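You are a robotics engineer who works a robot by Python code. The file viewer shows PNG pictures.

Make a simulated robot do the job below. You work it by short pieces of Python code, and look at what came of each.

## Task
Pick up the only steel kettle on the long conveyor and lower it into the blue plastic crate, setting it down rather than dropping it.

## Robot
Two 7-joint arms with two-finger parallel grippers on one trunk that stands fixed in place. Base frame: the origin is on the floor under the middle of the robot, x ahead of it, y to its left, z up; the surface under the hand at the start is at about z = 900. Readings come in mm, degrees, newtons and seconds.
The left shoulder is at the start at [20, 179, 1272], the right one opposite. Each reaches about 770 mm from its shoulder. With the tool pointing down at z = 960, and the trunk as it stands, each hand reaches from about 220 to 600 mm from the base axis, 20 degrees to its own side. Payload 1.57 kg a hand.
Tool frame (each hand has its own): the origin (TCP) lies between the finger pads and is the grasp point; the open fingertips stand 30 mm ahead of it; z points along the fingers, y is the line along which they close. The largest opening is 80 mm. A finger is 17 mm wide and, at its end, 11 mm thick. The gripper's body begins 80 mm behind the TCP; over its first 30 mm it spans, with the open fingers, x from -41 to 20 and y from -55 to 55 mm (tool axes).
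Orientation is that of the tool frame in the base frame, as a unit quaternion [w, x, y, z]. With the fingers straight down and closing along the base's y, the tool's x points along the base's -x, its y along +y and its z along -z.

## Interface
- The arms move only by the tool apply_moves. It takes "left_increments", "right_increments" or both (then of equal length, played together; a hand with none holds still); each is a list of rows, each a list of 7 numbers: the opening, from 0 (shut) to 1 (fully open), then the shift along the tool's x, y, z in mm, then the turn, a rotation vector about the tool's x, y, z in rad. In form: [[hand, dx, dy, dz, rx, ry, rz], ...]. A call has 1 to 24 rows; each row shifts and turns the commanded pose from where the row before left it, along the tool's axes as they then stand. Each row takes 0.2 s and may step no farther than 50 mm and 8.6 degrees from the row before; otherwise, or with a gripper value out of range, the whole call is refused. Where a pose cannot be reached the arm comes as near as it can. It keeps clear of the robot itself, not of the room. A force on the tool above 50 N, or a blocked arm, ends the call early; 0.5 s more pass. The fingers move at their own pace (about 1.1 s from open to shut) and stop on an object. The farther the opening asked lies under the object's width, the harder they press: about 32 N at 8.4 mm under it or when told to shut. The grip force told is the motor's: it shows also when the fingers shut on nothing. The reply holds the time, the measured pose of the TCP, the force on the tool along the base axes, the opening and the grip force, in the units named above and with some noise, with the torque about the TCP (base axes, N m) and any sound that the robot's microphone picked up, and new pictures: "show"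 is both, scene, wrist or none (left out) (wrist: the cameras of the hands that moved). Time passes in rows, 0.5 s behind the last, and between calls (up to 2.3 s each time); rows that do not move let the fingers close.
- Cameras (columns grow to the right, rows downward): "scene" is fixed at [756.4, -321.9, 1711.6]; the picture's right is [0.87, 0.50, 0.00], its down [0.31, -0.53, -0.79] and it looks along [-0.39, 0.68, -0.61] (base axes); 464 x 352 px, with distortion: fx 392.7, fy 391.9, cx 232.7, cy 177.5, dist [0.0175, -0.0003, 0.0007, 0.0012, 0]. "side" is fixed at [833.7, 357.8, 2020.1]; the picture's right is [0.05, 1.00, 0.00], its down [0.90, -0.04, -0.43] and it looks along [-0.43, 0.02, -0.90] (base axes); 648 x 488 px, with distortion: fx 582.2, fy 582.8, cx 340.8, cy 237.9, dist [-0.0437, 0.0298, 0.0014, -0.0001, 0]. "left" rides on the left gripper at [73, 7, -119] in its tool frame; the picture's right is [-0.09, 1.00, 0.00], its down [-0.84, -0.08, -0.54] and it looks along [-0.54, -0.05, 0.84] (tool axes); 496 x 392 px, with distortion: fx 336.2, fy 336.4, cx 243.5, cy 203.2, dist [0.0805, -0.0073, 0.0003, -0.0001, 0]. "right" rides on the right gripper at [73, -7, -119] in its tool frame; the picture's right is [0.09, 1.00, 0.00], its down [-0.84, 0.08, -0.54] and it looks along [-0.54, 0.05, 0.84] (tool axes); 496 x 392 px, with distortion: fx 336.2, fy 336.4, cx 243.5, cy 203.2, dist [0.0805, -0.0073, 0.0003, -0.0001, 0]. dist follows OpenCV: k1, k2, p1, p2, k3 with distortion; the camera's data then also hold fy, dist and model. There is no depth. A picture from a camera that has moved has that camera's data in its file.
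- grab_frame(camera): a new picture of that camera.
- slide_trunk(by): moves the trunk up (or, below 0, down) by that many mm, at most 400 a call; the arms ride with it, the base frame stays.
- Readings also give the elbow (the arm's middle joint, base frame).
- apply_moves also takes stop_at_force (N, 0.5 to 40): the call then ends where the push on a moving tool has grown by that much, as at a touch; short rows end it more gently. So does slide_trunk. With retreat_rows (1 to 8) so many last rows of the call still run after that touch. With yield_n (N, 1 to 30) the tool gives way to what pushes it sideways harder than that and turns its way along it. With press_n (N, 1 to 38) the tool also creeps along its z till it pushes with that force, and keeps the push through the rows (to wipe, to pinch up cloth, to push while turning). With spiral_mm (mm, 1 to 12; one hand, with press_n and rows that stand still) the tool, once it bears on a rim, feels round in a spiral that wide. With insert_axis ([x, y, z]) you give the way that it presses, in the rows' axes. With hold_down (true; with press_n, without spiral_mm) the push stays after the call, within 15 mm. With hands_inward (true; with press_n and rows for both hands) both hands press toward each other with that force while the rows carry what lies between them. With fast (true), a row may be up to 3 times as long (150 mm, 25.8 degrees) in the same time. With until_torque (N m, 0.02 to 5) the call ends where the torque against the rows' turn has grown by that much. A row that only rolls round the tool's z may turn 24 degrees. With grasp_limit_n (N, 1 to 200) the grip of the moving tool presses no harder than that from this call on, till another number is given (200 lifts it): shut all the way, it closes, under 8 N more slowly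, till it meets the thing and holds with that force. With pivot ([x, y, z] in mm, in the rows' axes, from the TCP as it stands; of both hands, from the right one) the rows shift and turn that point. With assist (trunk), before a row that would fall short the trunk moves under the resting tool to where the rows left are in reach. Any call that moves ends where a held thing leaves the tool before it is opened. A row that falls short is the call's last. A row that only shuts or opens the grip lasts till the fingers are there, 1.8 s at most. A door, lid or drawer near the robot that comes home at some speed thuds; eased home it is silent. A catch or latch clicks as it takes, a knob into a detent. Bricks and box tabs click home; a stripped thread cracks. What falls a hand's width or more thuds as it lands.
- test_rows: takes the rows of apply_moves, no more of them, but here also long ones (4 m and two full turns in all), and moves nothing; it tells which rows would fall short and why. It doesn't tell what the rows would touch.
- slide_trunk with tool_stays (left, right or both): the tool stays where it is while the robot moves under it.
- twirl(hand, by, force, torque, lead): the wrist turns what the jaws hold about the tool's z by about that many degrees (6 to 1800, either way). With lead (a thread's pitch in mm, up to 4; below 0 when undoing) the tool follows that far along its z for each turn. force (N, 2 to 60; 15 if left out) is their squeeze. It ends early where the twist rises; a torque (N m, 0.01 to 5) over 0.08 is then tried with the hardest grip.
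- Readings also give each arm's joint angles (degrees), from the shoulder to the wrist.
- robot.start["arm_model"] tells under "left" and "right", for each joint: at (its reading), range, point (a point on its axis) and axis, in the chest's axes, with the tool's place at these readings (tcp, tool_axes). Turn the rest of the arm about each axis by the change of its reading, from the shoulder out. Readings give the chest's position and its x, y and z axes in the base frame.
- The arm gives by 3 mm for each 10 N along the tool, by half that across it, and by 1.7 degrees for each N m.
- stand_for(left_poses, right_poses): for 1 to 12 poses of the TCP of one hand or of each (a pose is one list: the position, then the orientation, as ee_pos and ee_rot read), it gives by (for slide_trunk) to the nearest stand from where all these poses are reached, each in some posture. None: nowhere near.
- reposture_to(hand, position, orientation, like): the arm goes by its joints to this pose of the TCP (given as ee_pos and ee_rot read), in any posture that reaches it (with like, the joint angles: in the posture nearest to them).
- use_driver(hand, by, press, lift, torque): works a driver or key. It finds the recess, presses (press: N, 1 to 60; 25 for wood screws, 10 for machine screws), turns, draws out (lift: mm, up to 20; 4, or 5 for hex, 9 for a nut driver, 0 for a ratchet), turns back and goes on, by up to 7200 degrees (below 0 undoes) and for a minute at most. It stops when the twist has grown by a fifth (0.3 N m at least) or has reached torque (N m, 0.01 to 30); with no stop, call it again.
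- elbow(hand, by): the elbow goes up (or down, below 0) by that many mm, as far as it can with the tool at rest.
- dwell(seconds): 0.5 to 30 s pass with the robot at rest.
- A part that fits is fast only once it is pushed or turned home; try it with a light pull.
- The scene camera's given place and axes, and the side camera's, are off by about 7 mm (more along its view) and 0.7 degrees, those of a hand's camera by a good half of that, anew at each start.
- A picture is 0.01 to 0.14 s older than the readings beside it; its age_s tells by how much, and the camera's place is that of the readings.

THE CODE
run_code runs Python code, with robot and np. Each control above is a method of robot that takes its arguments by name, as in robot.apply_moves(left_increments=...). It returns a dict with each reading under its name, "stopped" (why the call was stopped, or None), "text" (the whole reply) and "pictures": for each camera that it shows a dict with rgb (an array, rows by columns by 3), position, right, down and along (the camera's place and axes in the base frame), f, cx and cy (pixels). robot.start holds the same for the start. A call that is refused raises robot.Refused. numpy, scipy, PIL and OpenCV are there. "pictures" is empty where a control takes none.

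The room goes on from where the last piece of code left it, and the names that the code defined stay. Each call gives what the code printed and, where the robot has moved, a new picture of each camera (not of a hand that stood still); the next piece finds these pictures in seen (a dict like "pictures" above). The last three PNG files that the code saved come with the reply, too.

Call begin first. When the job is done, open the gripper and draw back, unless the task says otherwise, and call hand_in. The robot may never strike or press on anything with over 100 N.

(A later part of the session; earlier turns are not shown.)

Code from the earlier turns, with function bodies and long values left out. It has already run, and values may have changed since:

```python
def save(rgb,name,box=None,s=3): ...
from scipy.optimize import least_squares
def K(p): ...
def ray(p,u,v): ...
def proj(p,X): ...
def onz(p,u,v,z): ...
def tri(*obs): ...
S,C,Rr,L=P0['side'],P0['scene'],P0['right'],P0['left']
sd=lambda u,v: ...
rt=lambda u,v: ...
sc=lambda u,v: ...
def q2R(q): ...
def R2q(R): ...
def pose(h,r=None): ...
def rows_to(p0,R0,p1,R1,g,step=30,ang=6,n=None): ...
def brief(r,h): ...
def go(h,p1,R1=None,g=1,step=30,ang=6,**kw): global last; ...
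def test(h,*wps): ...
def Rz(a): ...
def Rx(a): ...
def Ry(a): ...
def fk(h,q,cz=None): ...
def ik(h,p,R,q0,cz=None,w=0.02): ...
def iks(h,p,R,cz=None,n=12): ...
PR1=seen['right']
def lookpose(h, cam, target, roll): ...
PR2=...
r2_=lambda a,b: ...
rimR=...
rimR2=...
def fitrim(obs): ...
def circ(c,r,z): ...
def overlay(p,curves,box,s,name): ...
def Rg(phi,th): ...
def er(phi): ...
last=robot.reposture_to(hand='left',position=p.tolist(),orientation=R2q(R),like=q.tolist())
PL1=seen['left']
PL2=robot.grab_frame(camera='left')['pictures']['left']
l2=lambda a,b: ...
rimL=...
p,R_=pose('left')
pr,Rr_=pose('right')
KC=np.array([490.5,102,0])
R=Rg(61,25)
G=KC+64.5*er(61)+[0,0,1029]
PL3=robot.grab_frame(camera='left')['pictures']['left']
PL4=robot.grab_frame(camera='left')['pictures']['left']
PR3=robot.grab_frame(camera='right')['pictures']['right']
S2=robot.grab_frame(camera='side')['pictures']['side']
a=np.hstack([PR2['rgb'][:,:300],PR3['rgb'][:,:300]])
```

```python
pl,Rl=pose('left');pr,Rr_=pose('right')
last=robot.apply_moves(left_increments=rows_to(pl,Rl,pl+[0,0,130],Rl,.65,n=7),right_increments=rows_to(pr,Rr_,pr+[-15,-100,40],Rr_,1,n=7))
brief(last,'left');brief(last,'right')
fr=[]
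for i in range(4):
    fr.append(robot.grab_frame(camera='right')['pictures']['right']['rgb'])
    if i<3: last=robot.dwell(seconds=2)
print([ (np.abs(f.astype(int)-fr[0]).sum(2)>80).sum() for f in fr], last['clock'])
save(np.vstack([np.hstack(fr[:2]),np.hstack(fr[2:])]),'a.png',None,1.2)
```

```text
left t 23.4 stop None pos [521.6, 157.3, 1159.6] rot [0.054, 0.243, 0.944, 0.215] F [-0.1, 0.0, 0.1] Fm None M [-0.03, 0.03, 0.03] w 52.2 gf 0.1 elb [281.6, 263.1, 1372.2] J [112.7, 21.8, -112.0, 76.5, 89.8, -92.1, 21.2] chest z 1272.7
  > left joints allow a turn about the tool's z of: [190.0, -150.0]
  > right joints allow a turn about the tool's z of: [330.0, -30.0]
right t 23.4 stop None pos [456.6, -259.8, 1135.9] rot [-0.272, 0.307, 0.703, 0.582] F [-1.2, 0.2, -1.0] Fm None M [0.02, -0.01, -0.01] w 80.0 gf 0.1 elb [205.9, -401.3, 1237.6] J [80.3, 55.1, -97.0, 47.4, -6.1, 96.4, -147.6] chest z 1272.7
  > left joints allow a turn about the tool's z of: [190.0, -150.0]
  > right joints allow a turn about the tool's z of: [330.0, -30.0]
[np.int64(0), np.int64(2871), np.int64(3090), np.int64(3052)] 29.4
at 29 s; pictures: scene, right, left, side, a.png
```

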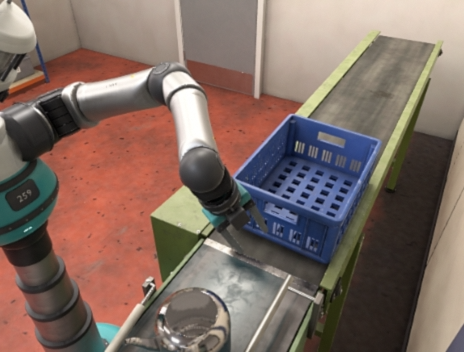

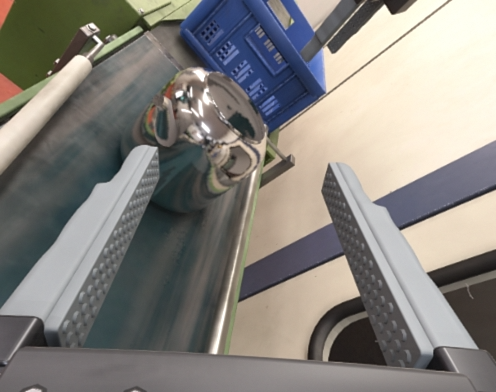

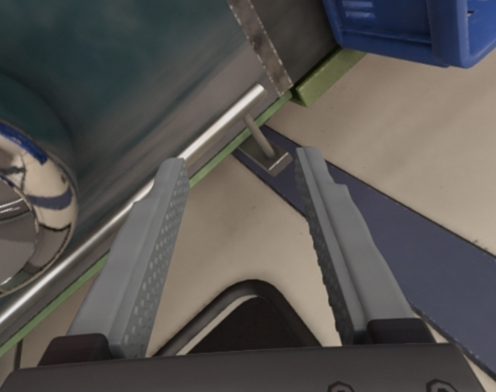

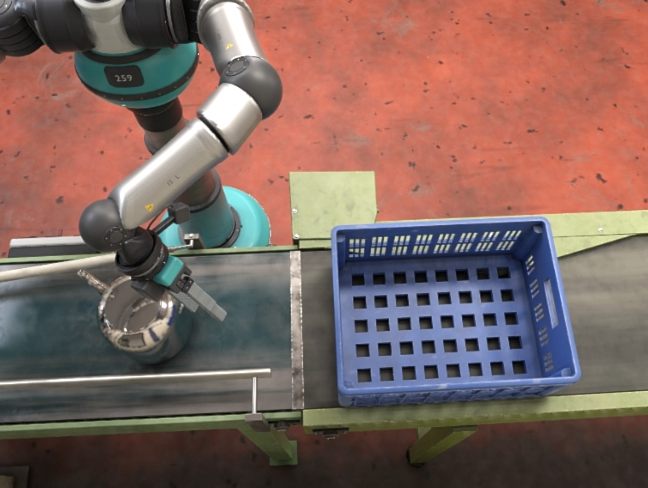

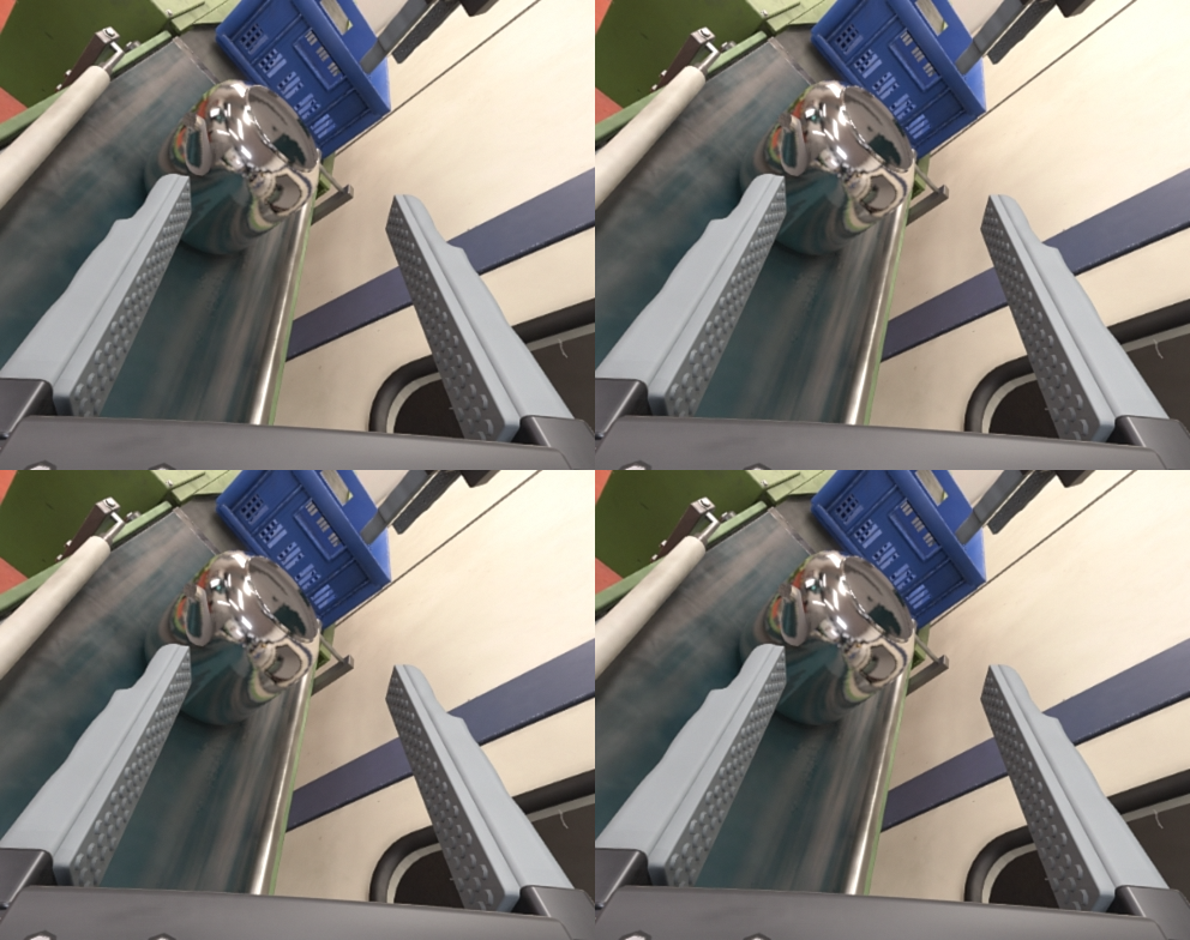

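```python
S3=seen['side']
sp=onz(S3,80.5,272,1050);kc=onz(S3,132,310,1049);print(sp,kc,np.degrees(np.arctan2(*(kc-sp)[1::-1])))
sp0=onz(S,124,279,1050);kc0=onz(S,183,308.5,1049);print(np.degrees(np.arctan2(*(kc0-sp0)[1::-1])))
PHI=52
KC=np.array([489,12,0.]);R=Rg(PHI,25);G=KC+64.5*er(PHI)+[0,0,1029]
pre=G-140*R[:,2]
t=test('left',(pre,R),(G,R))
if 'every row' in t['text']:
    go('left',pre,R,g=.65,step=20)
    PL5=robot.grab_frame(camera='left')['pictures']['left']
    cur=[(circ(KC,49.5,1049),(255,0,0)),(circ(KC,73,1014),(255,255,0))]
    overlay(PL5,cur,(20,0,360,280),3.3,'a.png')
```

```text
[ 413.66191834  -93.79061845 1050.        ] [ 490.10333215    7.54866062 1049.        ] 52.972318700289655
61.25481689361602
every row is in reach
left t 31.4 stop None pos [490.7, 16.9, 1156.2] rot [0.074, 0.316, 0.924, 0.203] F [0.4, -0.2, 0.1] Fm None M [-0.02, 0.0, 0.02] w 52.2 gf 0.0 elb [296.4, 179.2, 1372.8] J [112.0, 4.8, -108.1, 74.1, 93.3, -92.5, 27.2] chest z 1272.2
  > left joints allow a turn about the tool's z of: [190.0, -150.0]
at 31 s; pictures: scene, left, side, a.png
```

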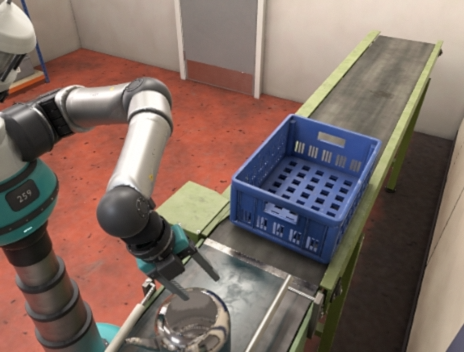

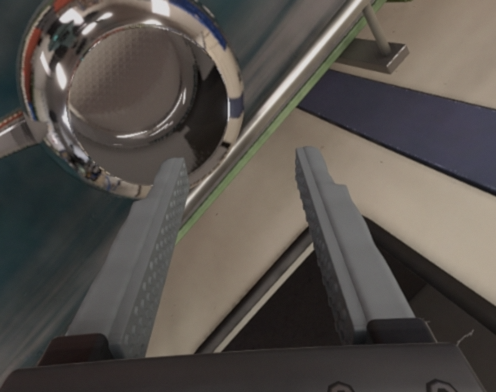

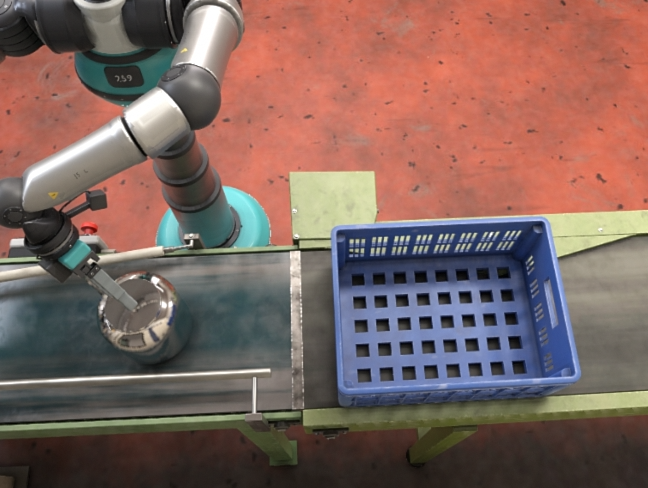

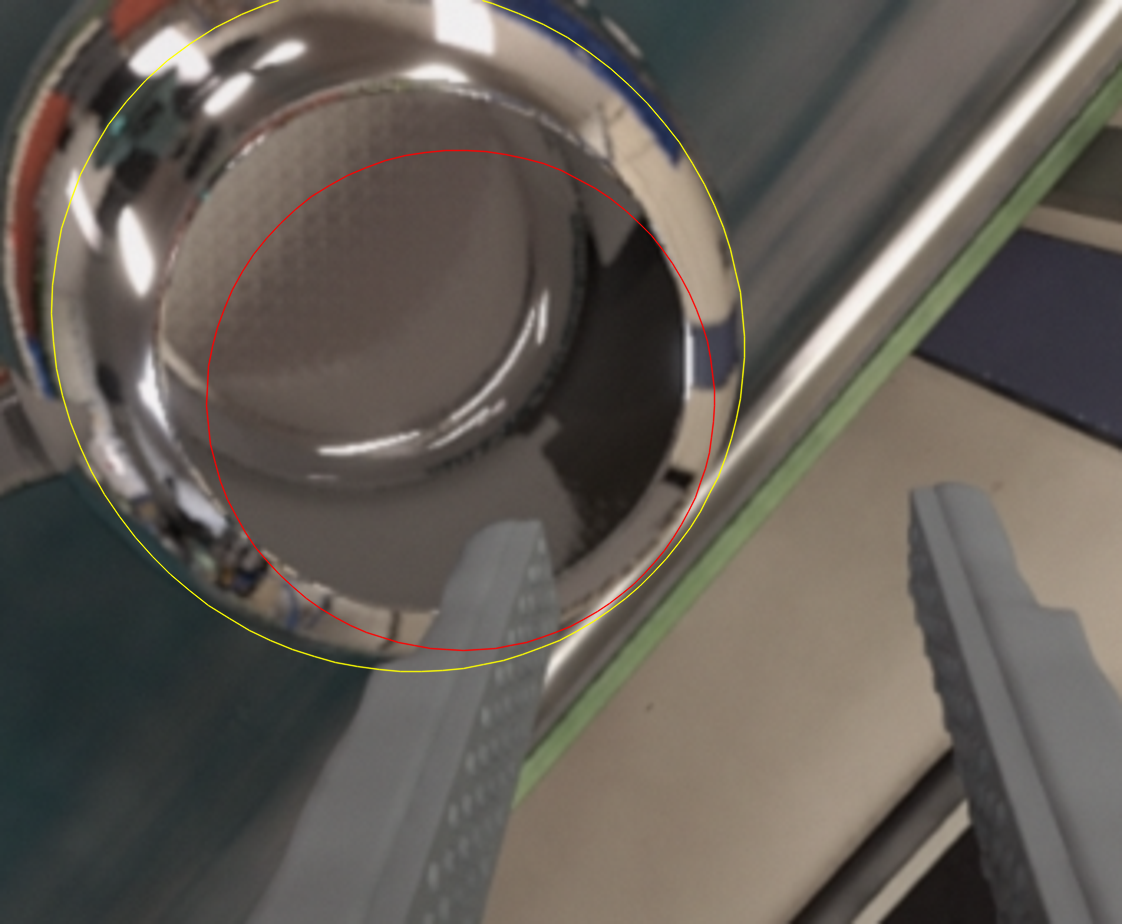

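```python
l5=lambda a,b:(PL5,20+a/3.3-.5,b/3.3-.5)
rim5=[l5(*a) for a in [(160,330),(175,245),(235,155),(320,103),(420,86),(510,103),(600,160),(660,245),(688,340),(675,440),(630,520),(565,570),(400,610),(300,580),(215,490),(170,400)]]
for z in (1045,1049,1053):
    s=least_squares(lambda x:[np.linalg.norm(onz(p,a,b,z)[:2]-x[:2])-x[2] for p,a,b in rim5],[490,10,50]);print(z,s.x.round(1),s.fun.round(1))
    if z==1049: KC=np.array([*s.x[:2],0])
cur=[(circ(KC,49.5,1049),(255,0,0)),(circ(KC,73,1014),(255,255,0))]
PR4=robot.grab_frame(camera='right')['pictures']['right']
overlay(PR4,cur,(110,30,310,220),5,'a.png');overlay(S3,cur,(60,240,220,380),6,'b.png');overlay(seen['side'],cur,(60,240,220,380),6,'c.png')
```

```text
1045 [479.2  15.   49.7] [-0.   0.2  0.2 -0.1 -0.   0.1  0.1 -0.3  0.3  0.2  0.1 -1.   0.6  1.1
 -1.  -0.4]
1049 [477.9  15.3  48.8] [-0.   0.2  0.2 -0.1 -0.   0.1  0.1 -0.3  0.3  0.2  0.1 -1.   0.6  1.1
 -1.  -0.4]
1053 [476.5  15.5  47.9] [-0.   0.2  0.2 -0.1 -0.   0.1  0.1 -0.3  0.3  0.2  0.1 -1.   0.5  1.1
 -0.9 -0.4]
at 31 s; pictures: a.png, b.png, c.png
```

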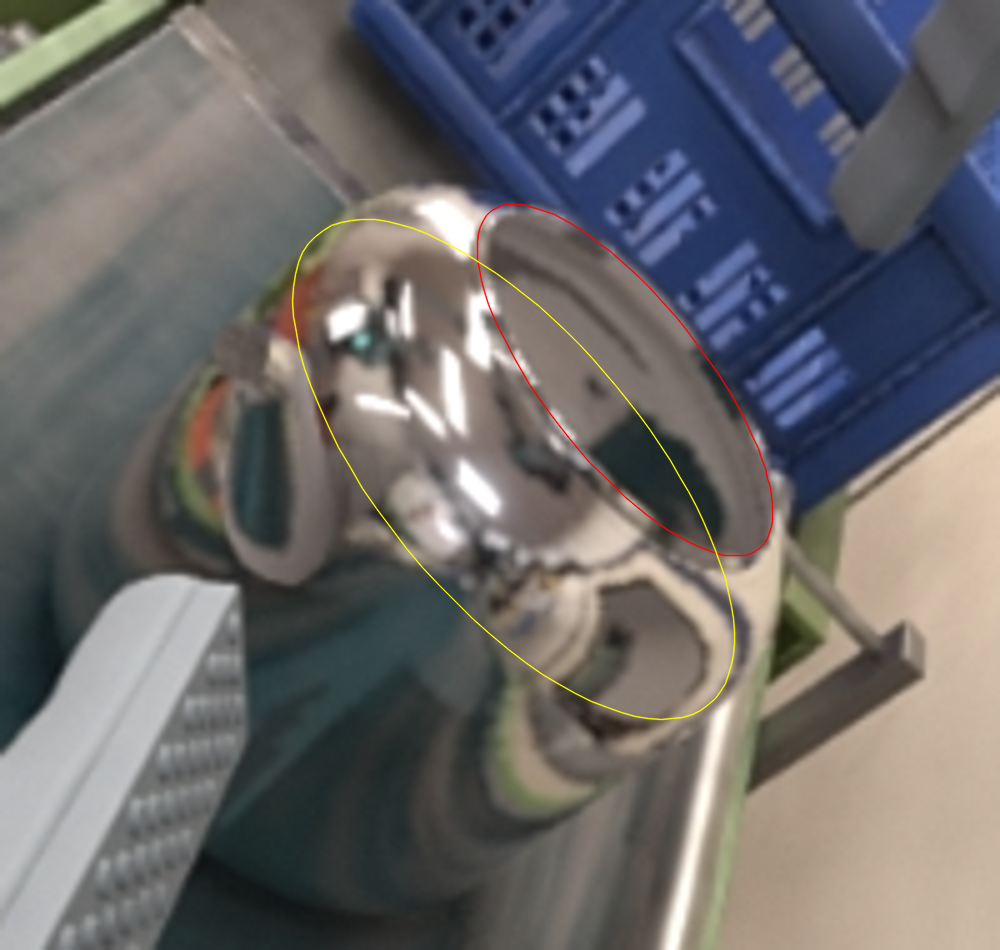

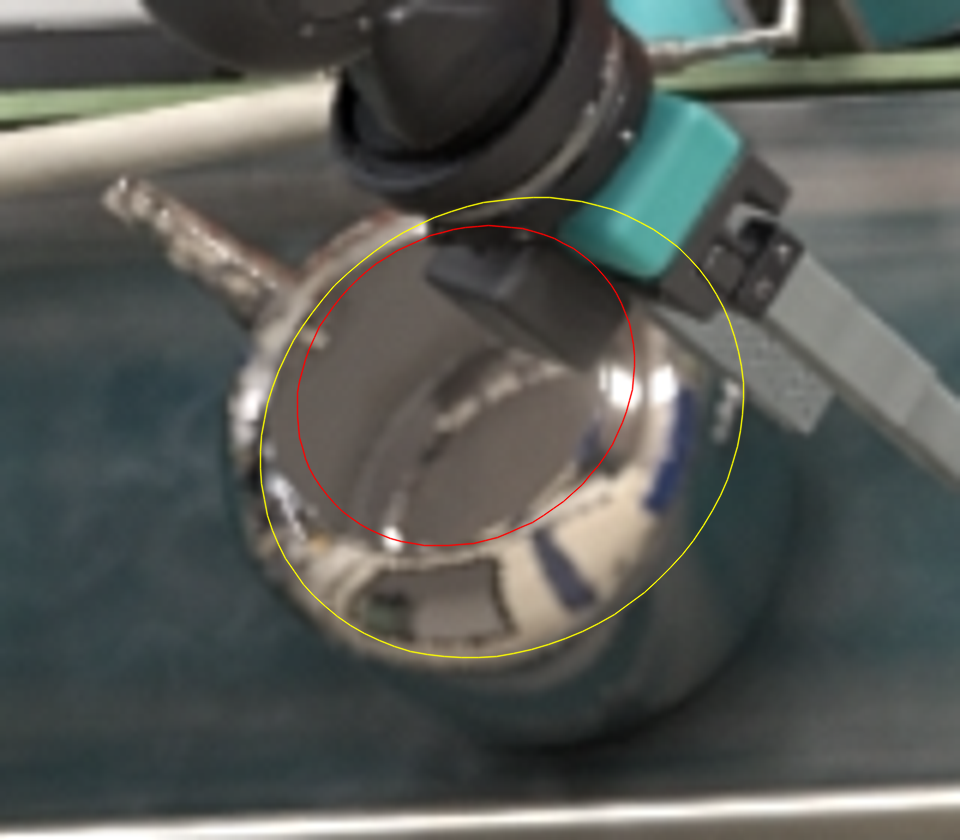

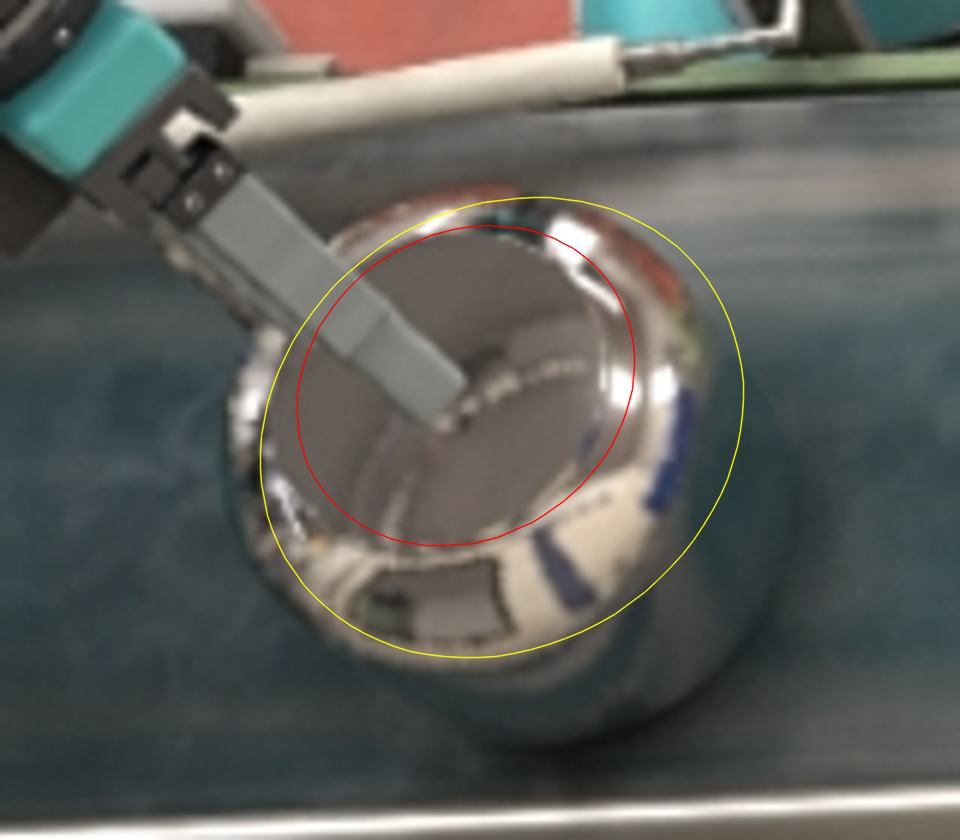

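```python
PHI=57;KC=np.array([478.7,15,0.]);R=Rg(PHI,25);G=KC+64.5*er(PHI)+[0,0,1029]
go('left',G-80*R[:,2],R,g=.65,step=12)
last=robot.dwell(seconds=1);brief(last,'left')
PL6=robot.grab_frame(camera='left')['pictures']['left']
cur=[(circ(KC,49.5,1049),(255,0,0)),(circ(KC,73,1014),(255,255,0))]
overlay(PL6,cur,(0,0,400,320),2.8,'a.png')
```

```text
left t 32.7 stop None pos [496.1, 38.7, 1102.7] rot [0.06, 0.281, 0.936, 0.206] F [0.0, 1.1, -0.1] Fm None M [-0.01, 0.05, 0.02] w 52.2 gf 0.1 elb [302.5, 185.9, 1349.4] J [107.3, 6.3, -112.6, 74.9, 91.2, -88.6, 31.8] chest z 1272.5
  > left joints allow a turn about the tool's z of: [200.0, -140.0]
left t 33.7 stop None pos [496.3, 38.9, 1103.1] rot [0.061, 0.28, 0.936, 0.206] F [0.8, 0.2, -0.6] Fm [0.13, 0.09, 0.05] M [0.02, 0.02, -0.04] w 52.2 gf 0.0 elb [300.0, 181.7, 1349.2] J [107.4, 6.4, -112.5, 74.9, 91.2, -88.6, 31.8] chest z 1272.5
at 34 s; pictures: scene, left, side, a.png
```

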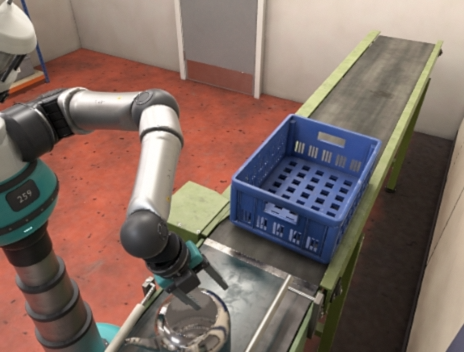

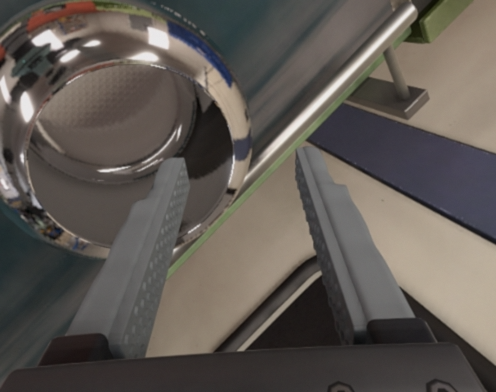

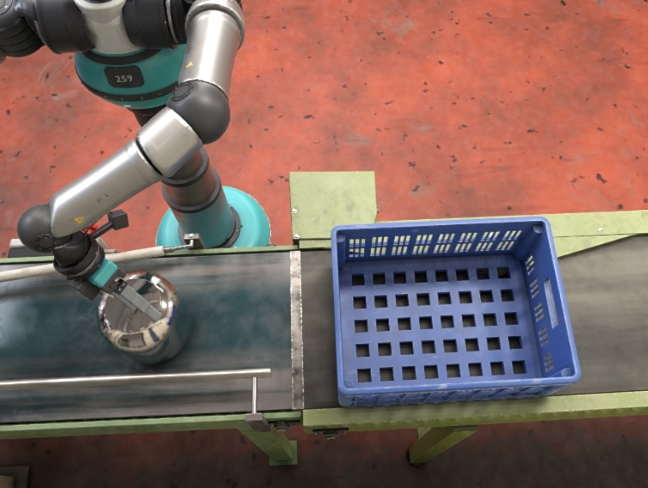

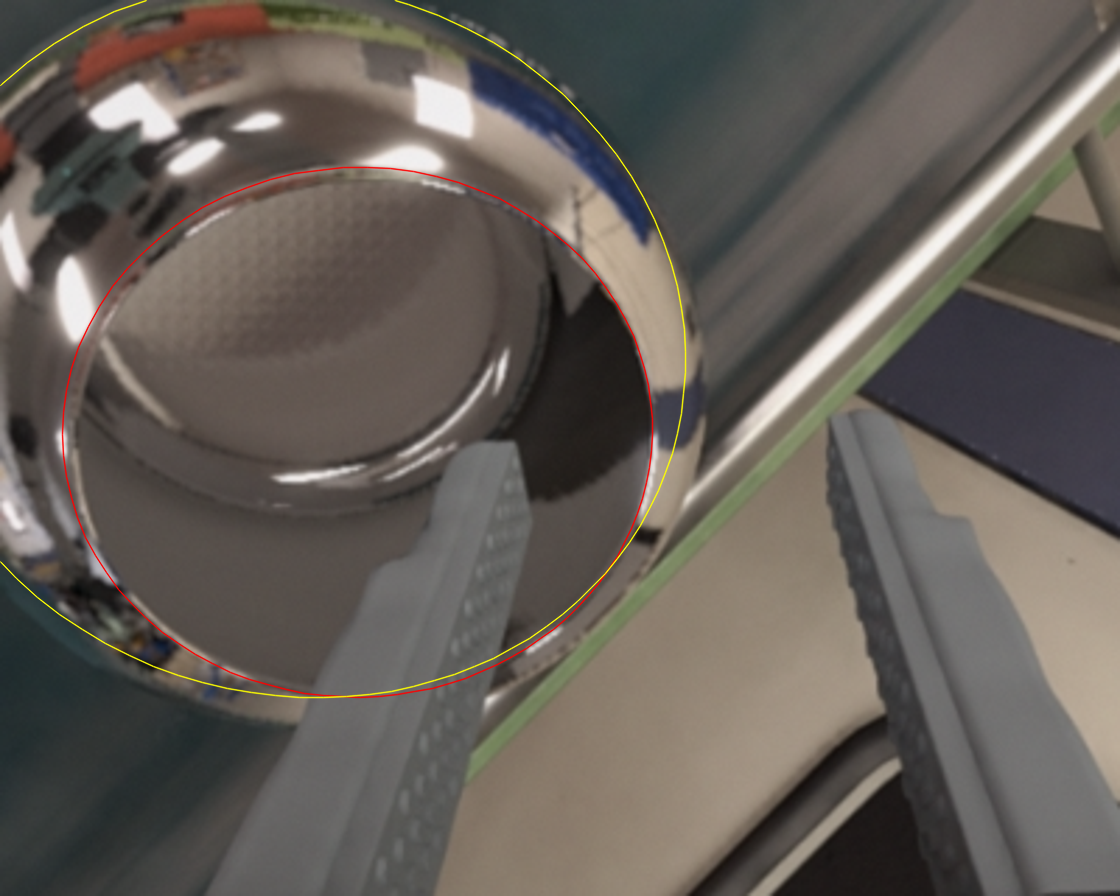

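```python
go('left',G,R,g=.65,step=5,stop_at_force=4)
last=robot.dwell(seconds=.5);brief(last,'left');print(G)
PL7=robot.grab_frame(camera='left')['pictures']['left']
overlay(PL7,cur,(0,0,496,392),2.2,'a.png')
PR5=robot.grab_frame(camera='right')['pictures']['right'];overlay(PR5,cur,(100,0,360,230),4.2,'b.png')
```

```text
left t 37.6 stop None pos [513.2, 70.0, 1028.1] rot [0.058, 0.277, 0.937, 0.206] F [-0.4, 0.6, 0.7] Fm None M [-0.01, 0.04, -0.01] w 52.2 gf 0.0 elb [308.5, 196.0, 1308.4] J [100.1, 8.3, -118.0, 72.4, 86.2, -80.6, 31.3] chest z 1272.1
  > left joints allow a turn about the tool's z of: [200.0, -140.0]
left t 38.1 stop None pos [513.2, 69.8, 1028.5] rot [0.058, 0.276, 0.937, 0.207] F [-0.7, -0.5, 0.5] Fm [0.2, -0.35, 0.55] M [0.0, 0.03, 0.03] w 52.2 gf 0.0 elb [308.5, 196.0, 1308.4] J [100.1, 8.3, -117.9, 72.5, 86.2, -80.6, 31.3] chest z 1272.1
[ 513.82921776   69.09425163 1029.        ]
at 38 s; pictures: scene, left, side, a.png, b.png
```

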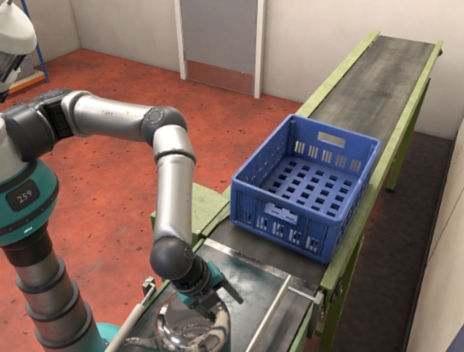

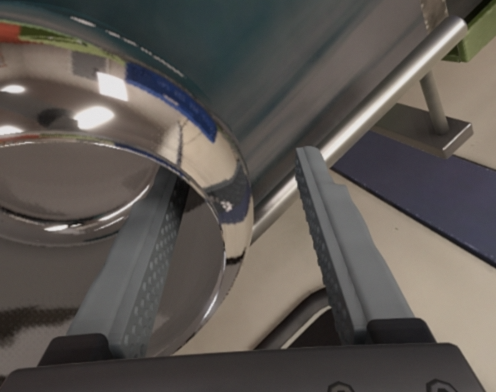

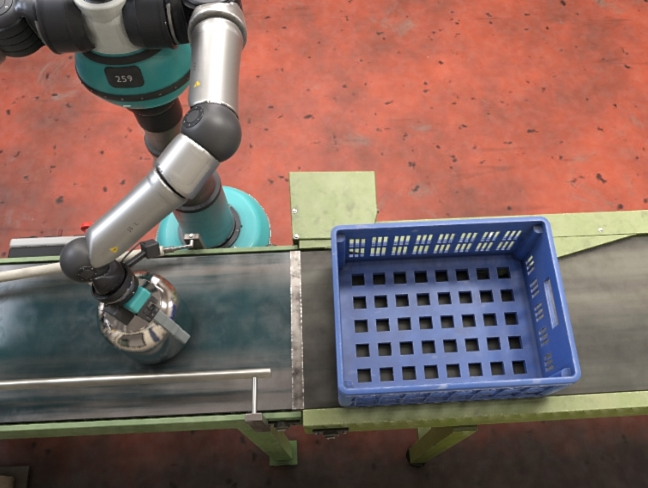

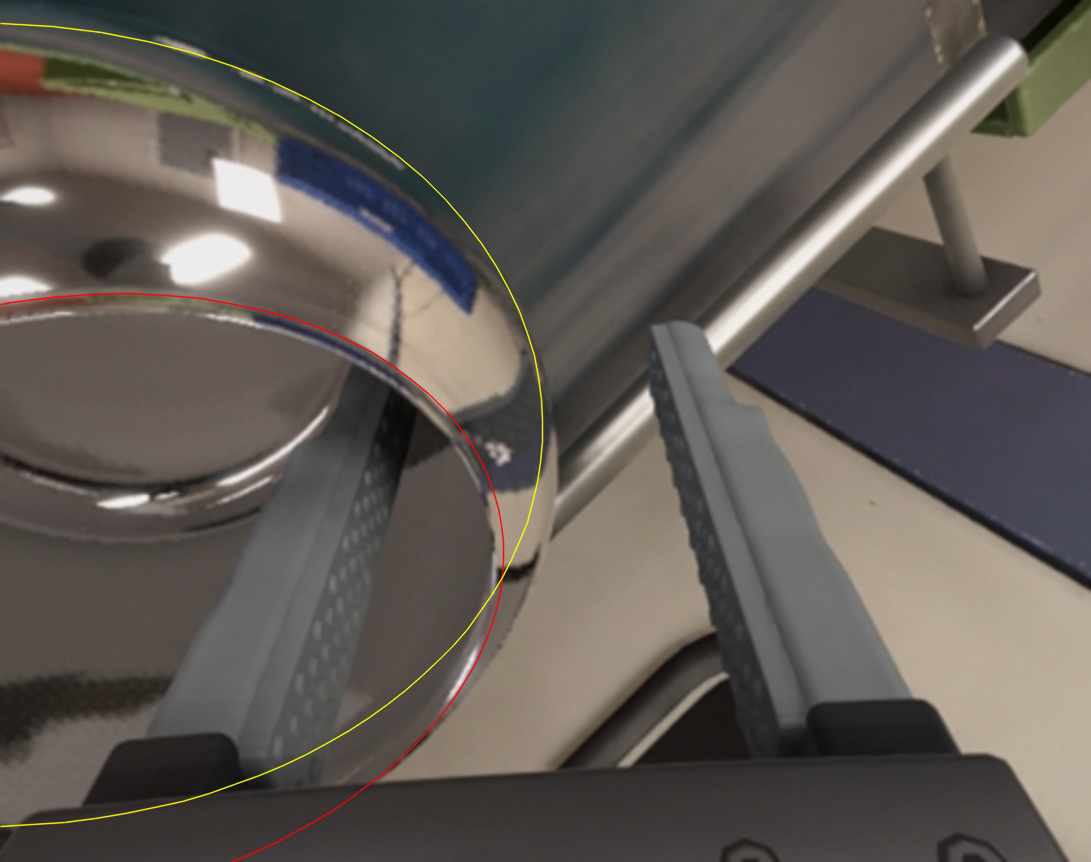

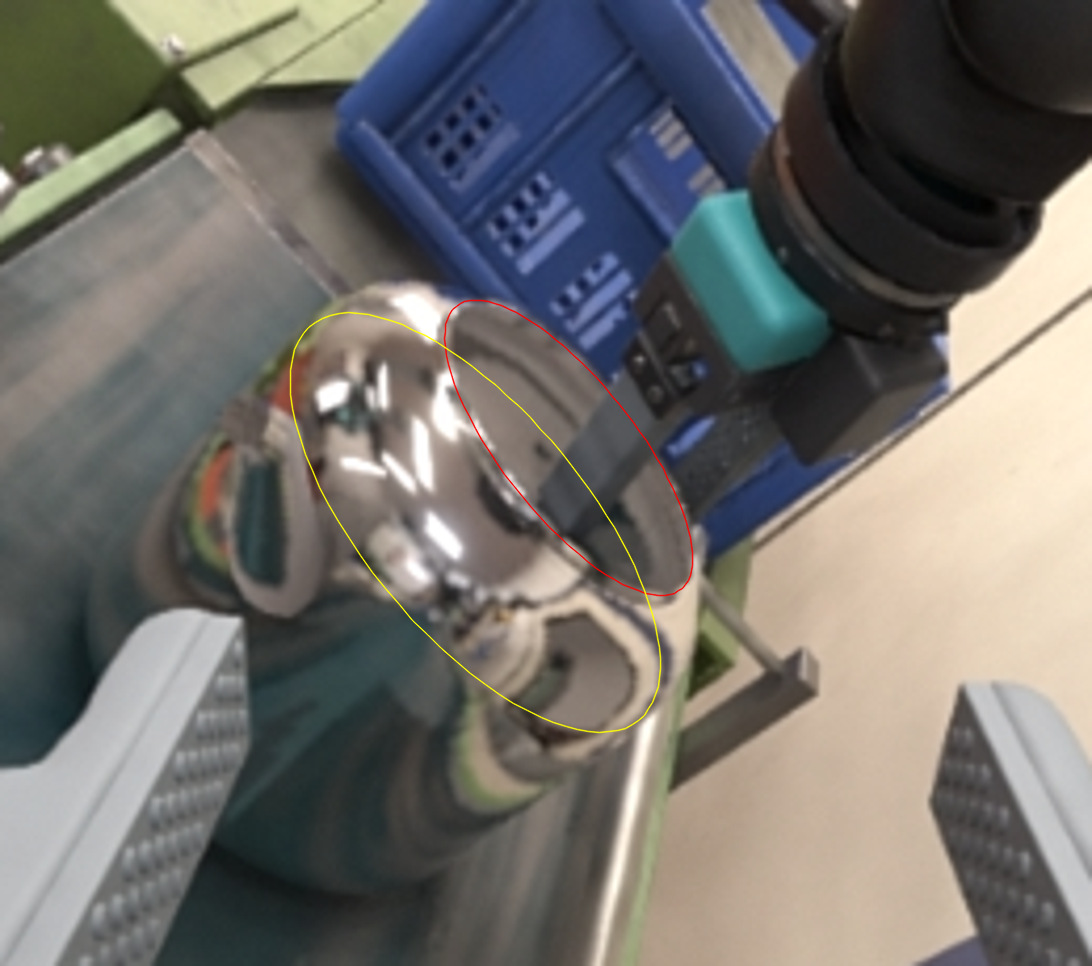

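```python
def still(g,n=3,**kw):
    global last
    last=robot.apply_moves(left_increments=[[float(x),0,0,0,0,0,0] for x in (g if isinstance(g,(list,tuple)) else [g]*n)],**kw);brief(last,'left');return last
still([.5,.4,.3,.3,.3])
still([.24,.2,.16,.12,.12,.12])
if not last['stopped']: still([0,0,0,0])
PL8=robot.grab_frame(camera='left')['pictures']['left']
overlay(PL8,cur,(0,0,496,392),2.2,'a.png')
PR5=robot.grab_frame(camera='right')['pictures']['right'];overlay(PR5,cur,(100,0,360,230),4.2,'b.png')
```

```text
left t 39.4 stop None pos [513.3, 69.9, 1028.6] rot [0.058, 0.276, 0.937, 0.207] F [0.2, 0.5, -0.1] Fm [0.1, -0.16, -0.04] M [-0.03, -0.02, 0.03] w 23.9 gf 0.1 elb [308.5, 196.0, 1308.4] J [100.2, 8.3, -117.9, 72.5, 86.2, -80.6, 31.3] chest z 1272.1
  > left joints allow a turn about the tool's z of: [200.0, -140.0]
left t 41.0 stop None pos [513.0, 70.4, 1028.3] rot [0.06, 0.275, 0.935, 0.216] F [1.6, 1.3, 0.0] Fm [0.25, 0.23, -0.28] M [0.38, -0.29, 0.0] w 15.6 gf 19.1 elb [311.9, 194.3, 1308.2] J [100.2, 7.7, -118.4, 72.6, 85.6, -81.1, 32.1] chest z 1272.1
  > left joints allow a turn about the tool's z of: [200.0, -140.0]
left t 42.0 stop None pos [512.9, 70.0, 1028.8] rot [0.061, 0.276, 0.935, 0.215] F [1.3, 2.0, 0.8] Fm [1.08, 1.27, -0.02] M [0.34, -0.23, -0.02] w 14.6 gf 32.0 elb [308.8, 194.5, 1311.7] J [100.2, 7.9, -118.3, 72.9, 85.6, -80.9, 32.2] chest z 1272.1
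  > left joints allow a turn about the tool's z of: [200.0, -140.0]
at 42 s; pictures: scene, left, side, a.png, b.png
```

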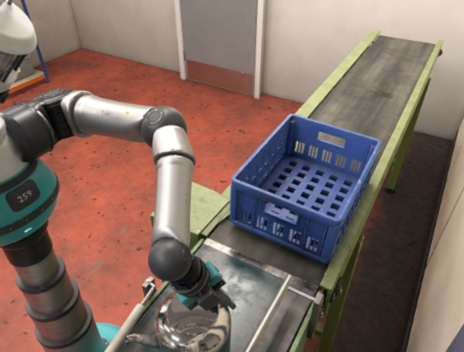

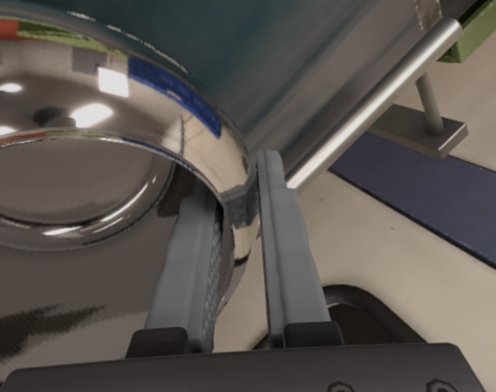

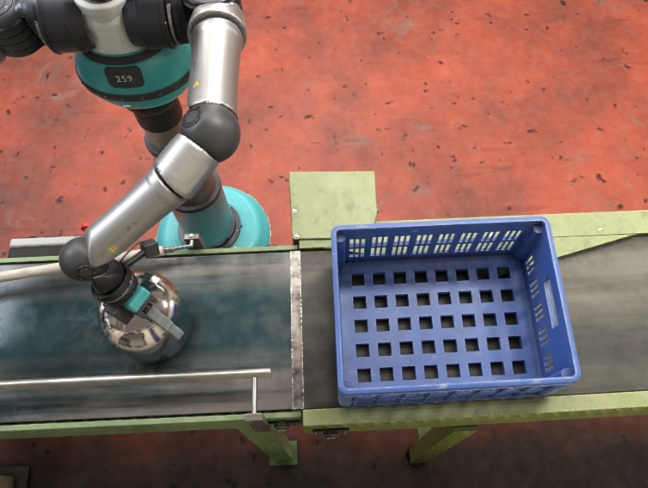

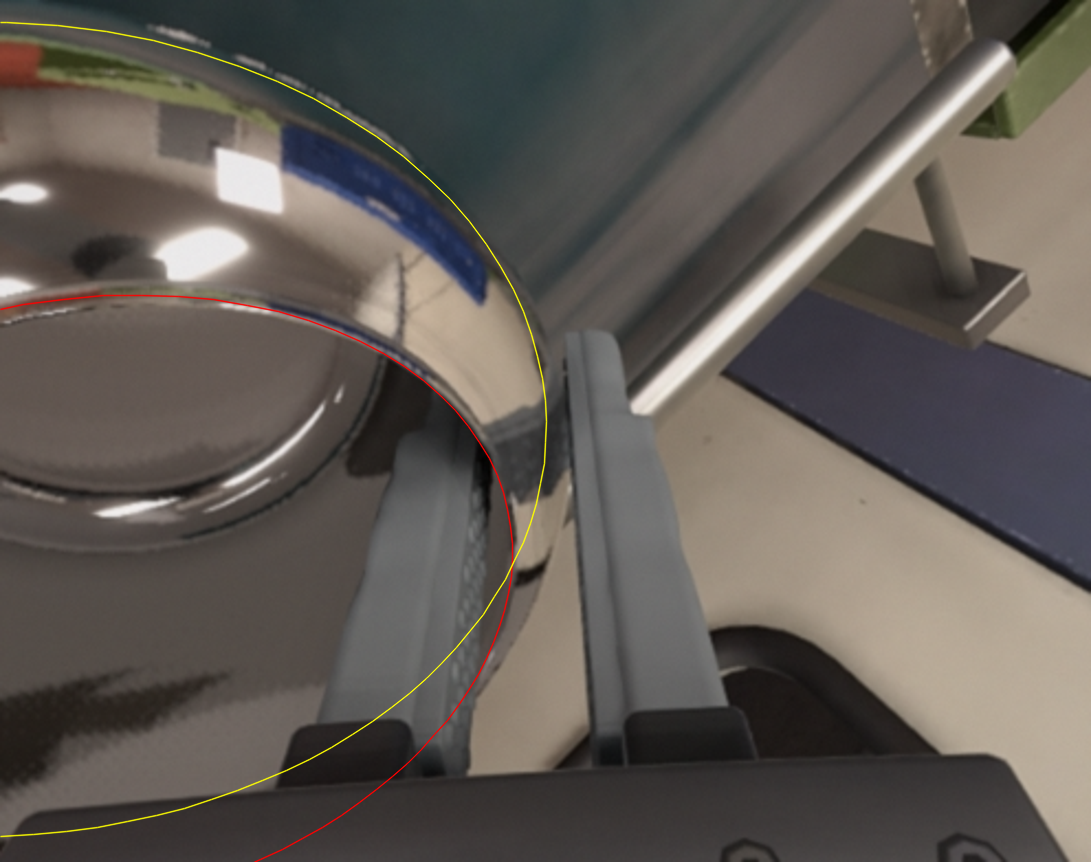

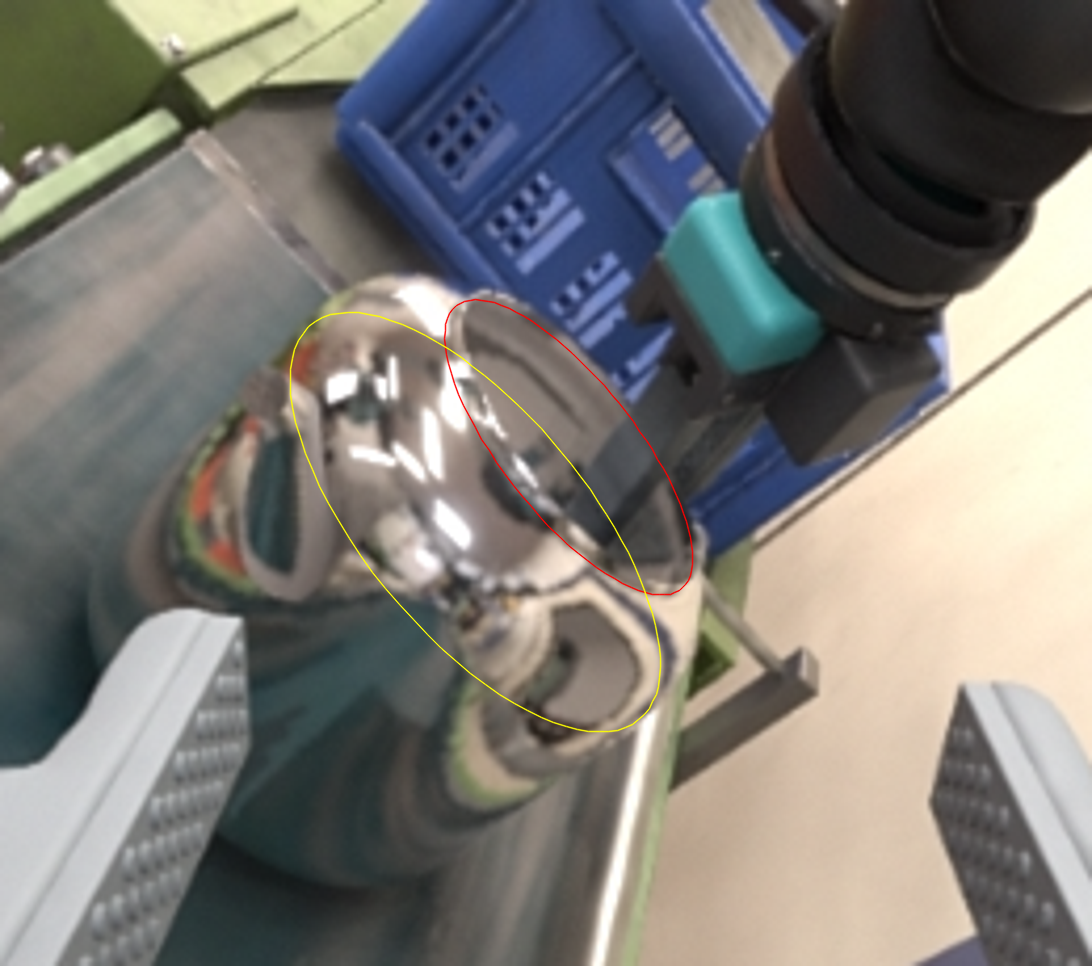

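```python
def shift(d,n,g=0,hold=3,**kw):
    global last
    p,Rl=pose('left');rows=rows_to(p,Rl,p+np.array(d,float),Rl,g,n=n)+[[float(g),0,0,0,0,0,0]]*hold
    last=robot.apply_moves(left_increments=rows,**kw);brief(last,'left');return last
shift([0,0,22],8,hold=4)
last=robot.dwell(seconds=1);brief(last,'left')
PL9=robot.grab_frame(camera='left')['pictures']['left']
save(np.hstack([PL8['rgb'],PL9['rgb']]),'a.png',None,1.4)
PR6=robot.grab_frame(camera='right')['pictures']['right'];save(PR6['rgb'],'b.png',(100,0,360,230),4.2)
```

```text
left t 44.5 stop None pos [513.6, 69.3, 1050.7] rot [0.062, 0.276, 0.936, 0.21] F [-0.3, 0.4, -3.6] Fm [-0.11, -0.01, -3.92] M [0.2, -0.14, -0.03] w 14.6 gf 31.9 elb [309.9, 201.8, 1321.2] J [102.2, 8.9, -116.6, 73.6, 86.8, -82.7, 31.0] chest z 1272.1
  > left joints allow a turn about the tool's z of: [200.0, -140.0]
left t 45.5 stop None pos [513.5, 69.2, 1050.6] rot [0.062, 0.275, 0.936, 0.209] F [0.5, 0.4, -4.0] Fm [0.1, -0.1, -3.49] M [0.22, -0.12, 0.01] w 14.6 gf 32.6 elb [309.9, 201.8, 1321.2] J [102.2, 8.9, -116.6, 73.6, 86.8, -82.7, 31.0] chest z 1272.1
at 46 s; pictures: scene, left, side, a.png, b.png
```

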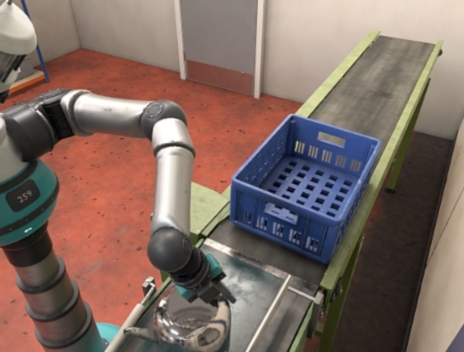

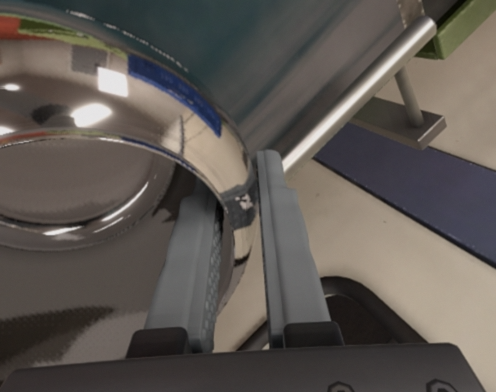

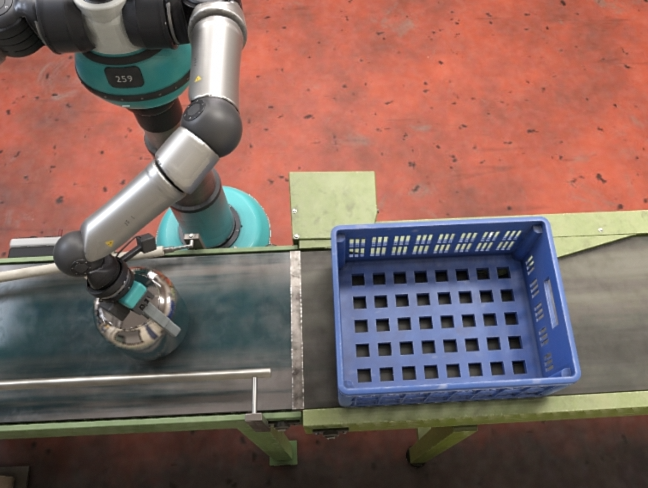

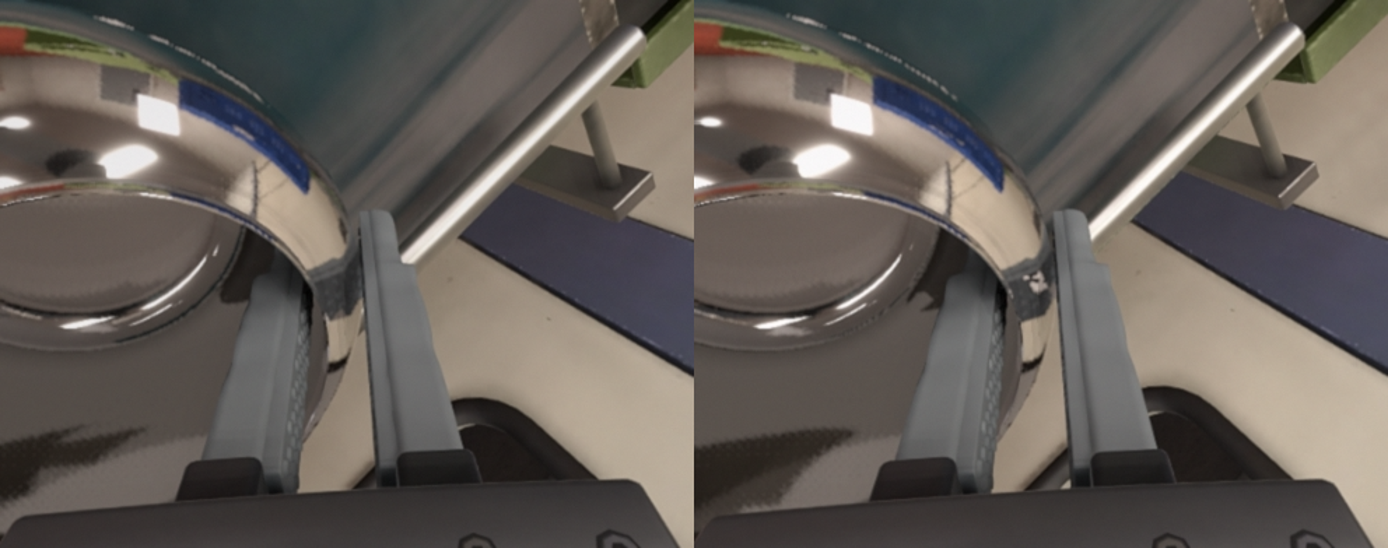

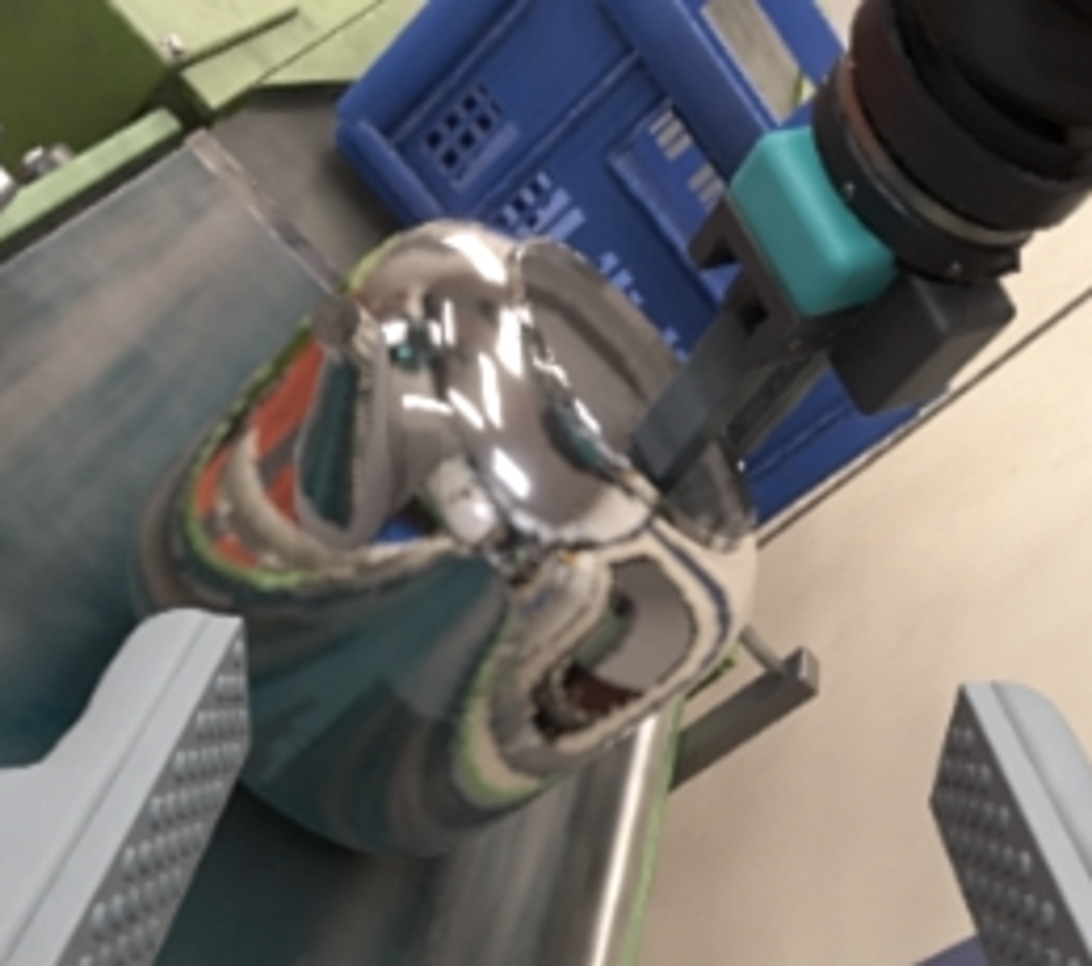

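```python
s2=lambda a,b:(S,300+a/3.5-.5,190+b/3.5-.5); l0=lambda a,b:(L,a/2-.5,b/2-.5)
print('floor',tri(s2(225,649),l0(456,418),(PL1,184,157)),tri(s2(208,394),l0(436,268)),tri(s2(724,368),l0(838,231)))
print('rim',tri(s2(120,135),l0(300,232),(PL1,11,70)),tri(s2(140,700),l0(394,600),(PL1,216,248)),tri(s2(975,660),(PL1,438,48),(C,380,141)))
for z in (1070,1080):
    print(z,[onz(*s2(*a),z).round(0).tolist() for a in [(130,140),(152,692),(850,112),(962,648)]])
print([onz(*s2(*a),920).round(0).tolist() for a in [(203,314),(225,649),(712,290),(767,619)]])
PH2=45;TH2=27.5
for kc in ([495,520],[500,510],[490,530]):
  for z,cz in ((1045,1272),(1280,1272),(1280,1400)):
    p=np.array([*kc,z])+66*er(PH2);q,e=ik('left',p,Rg(PH2,TH2),[77,48,-63,29,58,-69,-59],cz);print(kc,z,cz,q.round(0),round(e,1))
p,Rl=pose('left');R2=Rg(PH2,TH2);T=np.array([495,520,1275.])+66*er(PH2)
t=test('left',([p[0],p[1],1275],Rl),(T,R2),([T[0],T[1],1035],R2))
```

```text
floor (array([591.7, 417.3, 907.8]), [np.float64(3.8), np.float64(2.0), np.float64(3.5)]) (array([448.1, 416.3, 914.2]), [np.float64(3.4), np.float64(3.4)]) (array([447.4, 713.3, 921.2]), [np.float64(4.0), np.float64(4.0)])
rim (array([ 360.7,  371.6, 1075.4]), [np.float64(3.6), np.float64(2.3), np.float64(3.7)]) (array([ 647.8,  369.2, 1063.6]), [np.float64(4.5), np.float64(2.5), np.float64(3.2)]) (array([ 643.8,  761. , 1070.5]), [np.float64(8.2), np.float64(4.8), np.float64(4.4)])
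1070 [[361.0, 373.0, 1070.0], [645.0, 370.0, 1070.0], [362.0, 753.0, 1070.0], [644.0, 750.0, 1070.0]]
1080 [[366.0, 373.0, 1080.0], [647.0, 370.0, 1080.0], [367.0, 749.0, 1080.0], [646.0, 746.0, 1080.0]]
[[400.0, 413.0, 920.0], [594.0, 413.0, 920.0], [400.0, 711.0, 920.0], [593.0, 709.0, 920.0]]
[495, 520] 1045 1272 [ 76.  48. -62.  31.  58. -66. -63.] 0.0
[495, 520] 1280 1272 [110.  38. -58.  12.  42. -84. -77.] 19.5
[495, 520] 1280 1400 [ 93.  47. -70.  28.  60. -77. -66.] 0.0
[500, 510] 1045 1272 [ 76.  48. -63.  33.  58. -67. -60.] 0.0
[500, 510] 1280 1272 [109.  37. -58.  12.  42. -85. -75.] 18.3
[500, 510] 1280 1400 [ 93.  47. -71.  30.  61. -77. -64.] 0.0
[490, 530] 1045 1272 [ 76.  48. -60.  29.  57. -66. -65.] 0.0
[490, 530] 1280 1272 [110.  39. -58.  12.  42. -84. -78.] 20.9
[490, 530] 1280 1400 [ 93.  47. -68.  25.  59. -76. -69.] 0.0
left hand would fall short: row 2, 3 (row 2: the arm is stretched; short by 46.0 mm and 1.0 degrees; another posture of the arm reaches the last pose; with assist the robot looks for a place from which the rows are in reach)
at 46 s; pictures: scene, side
```

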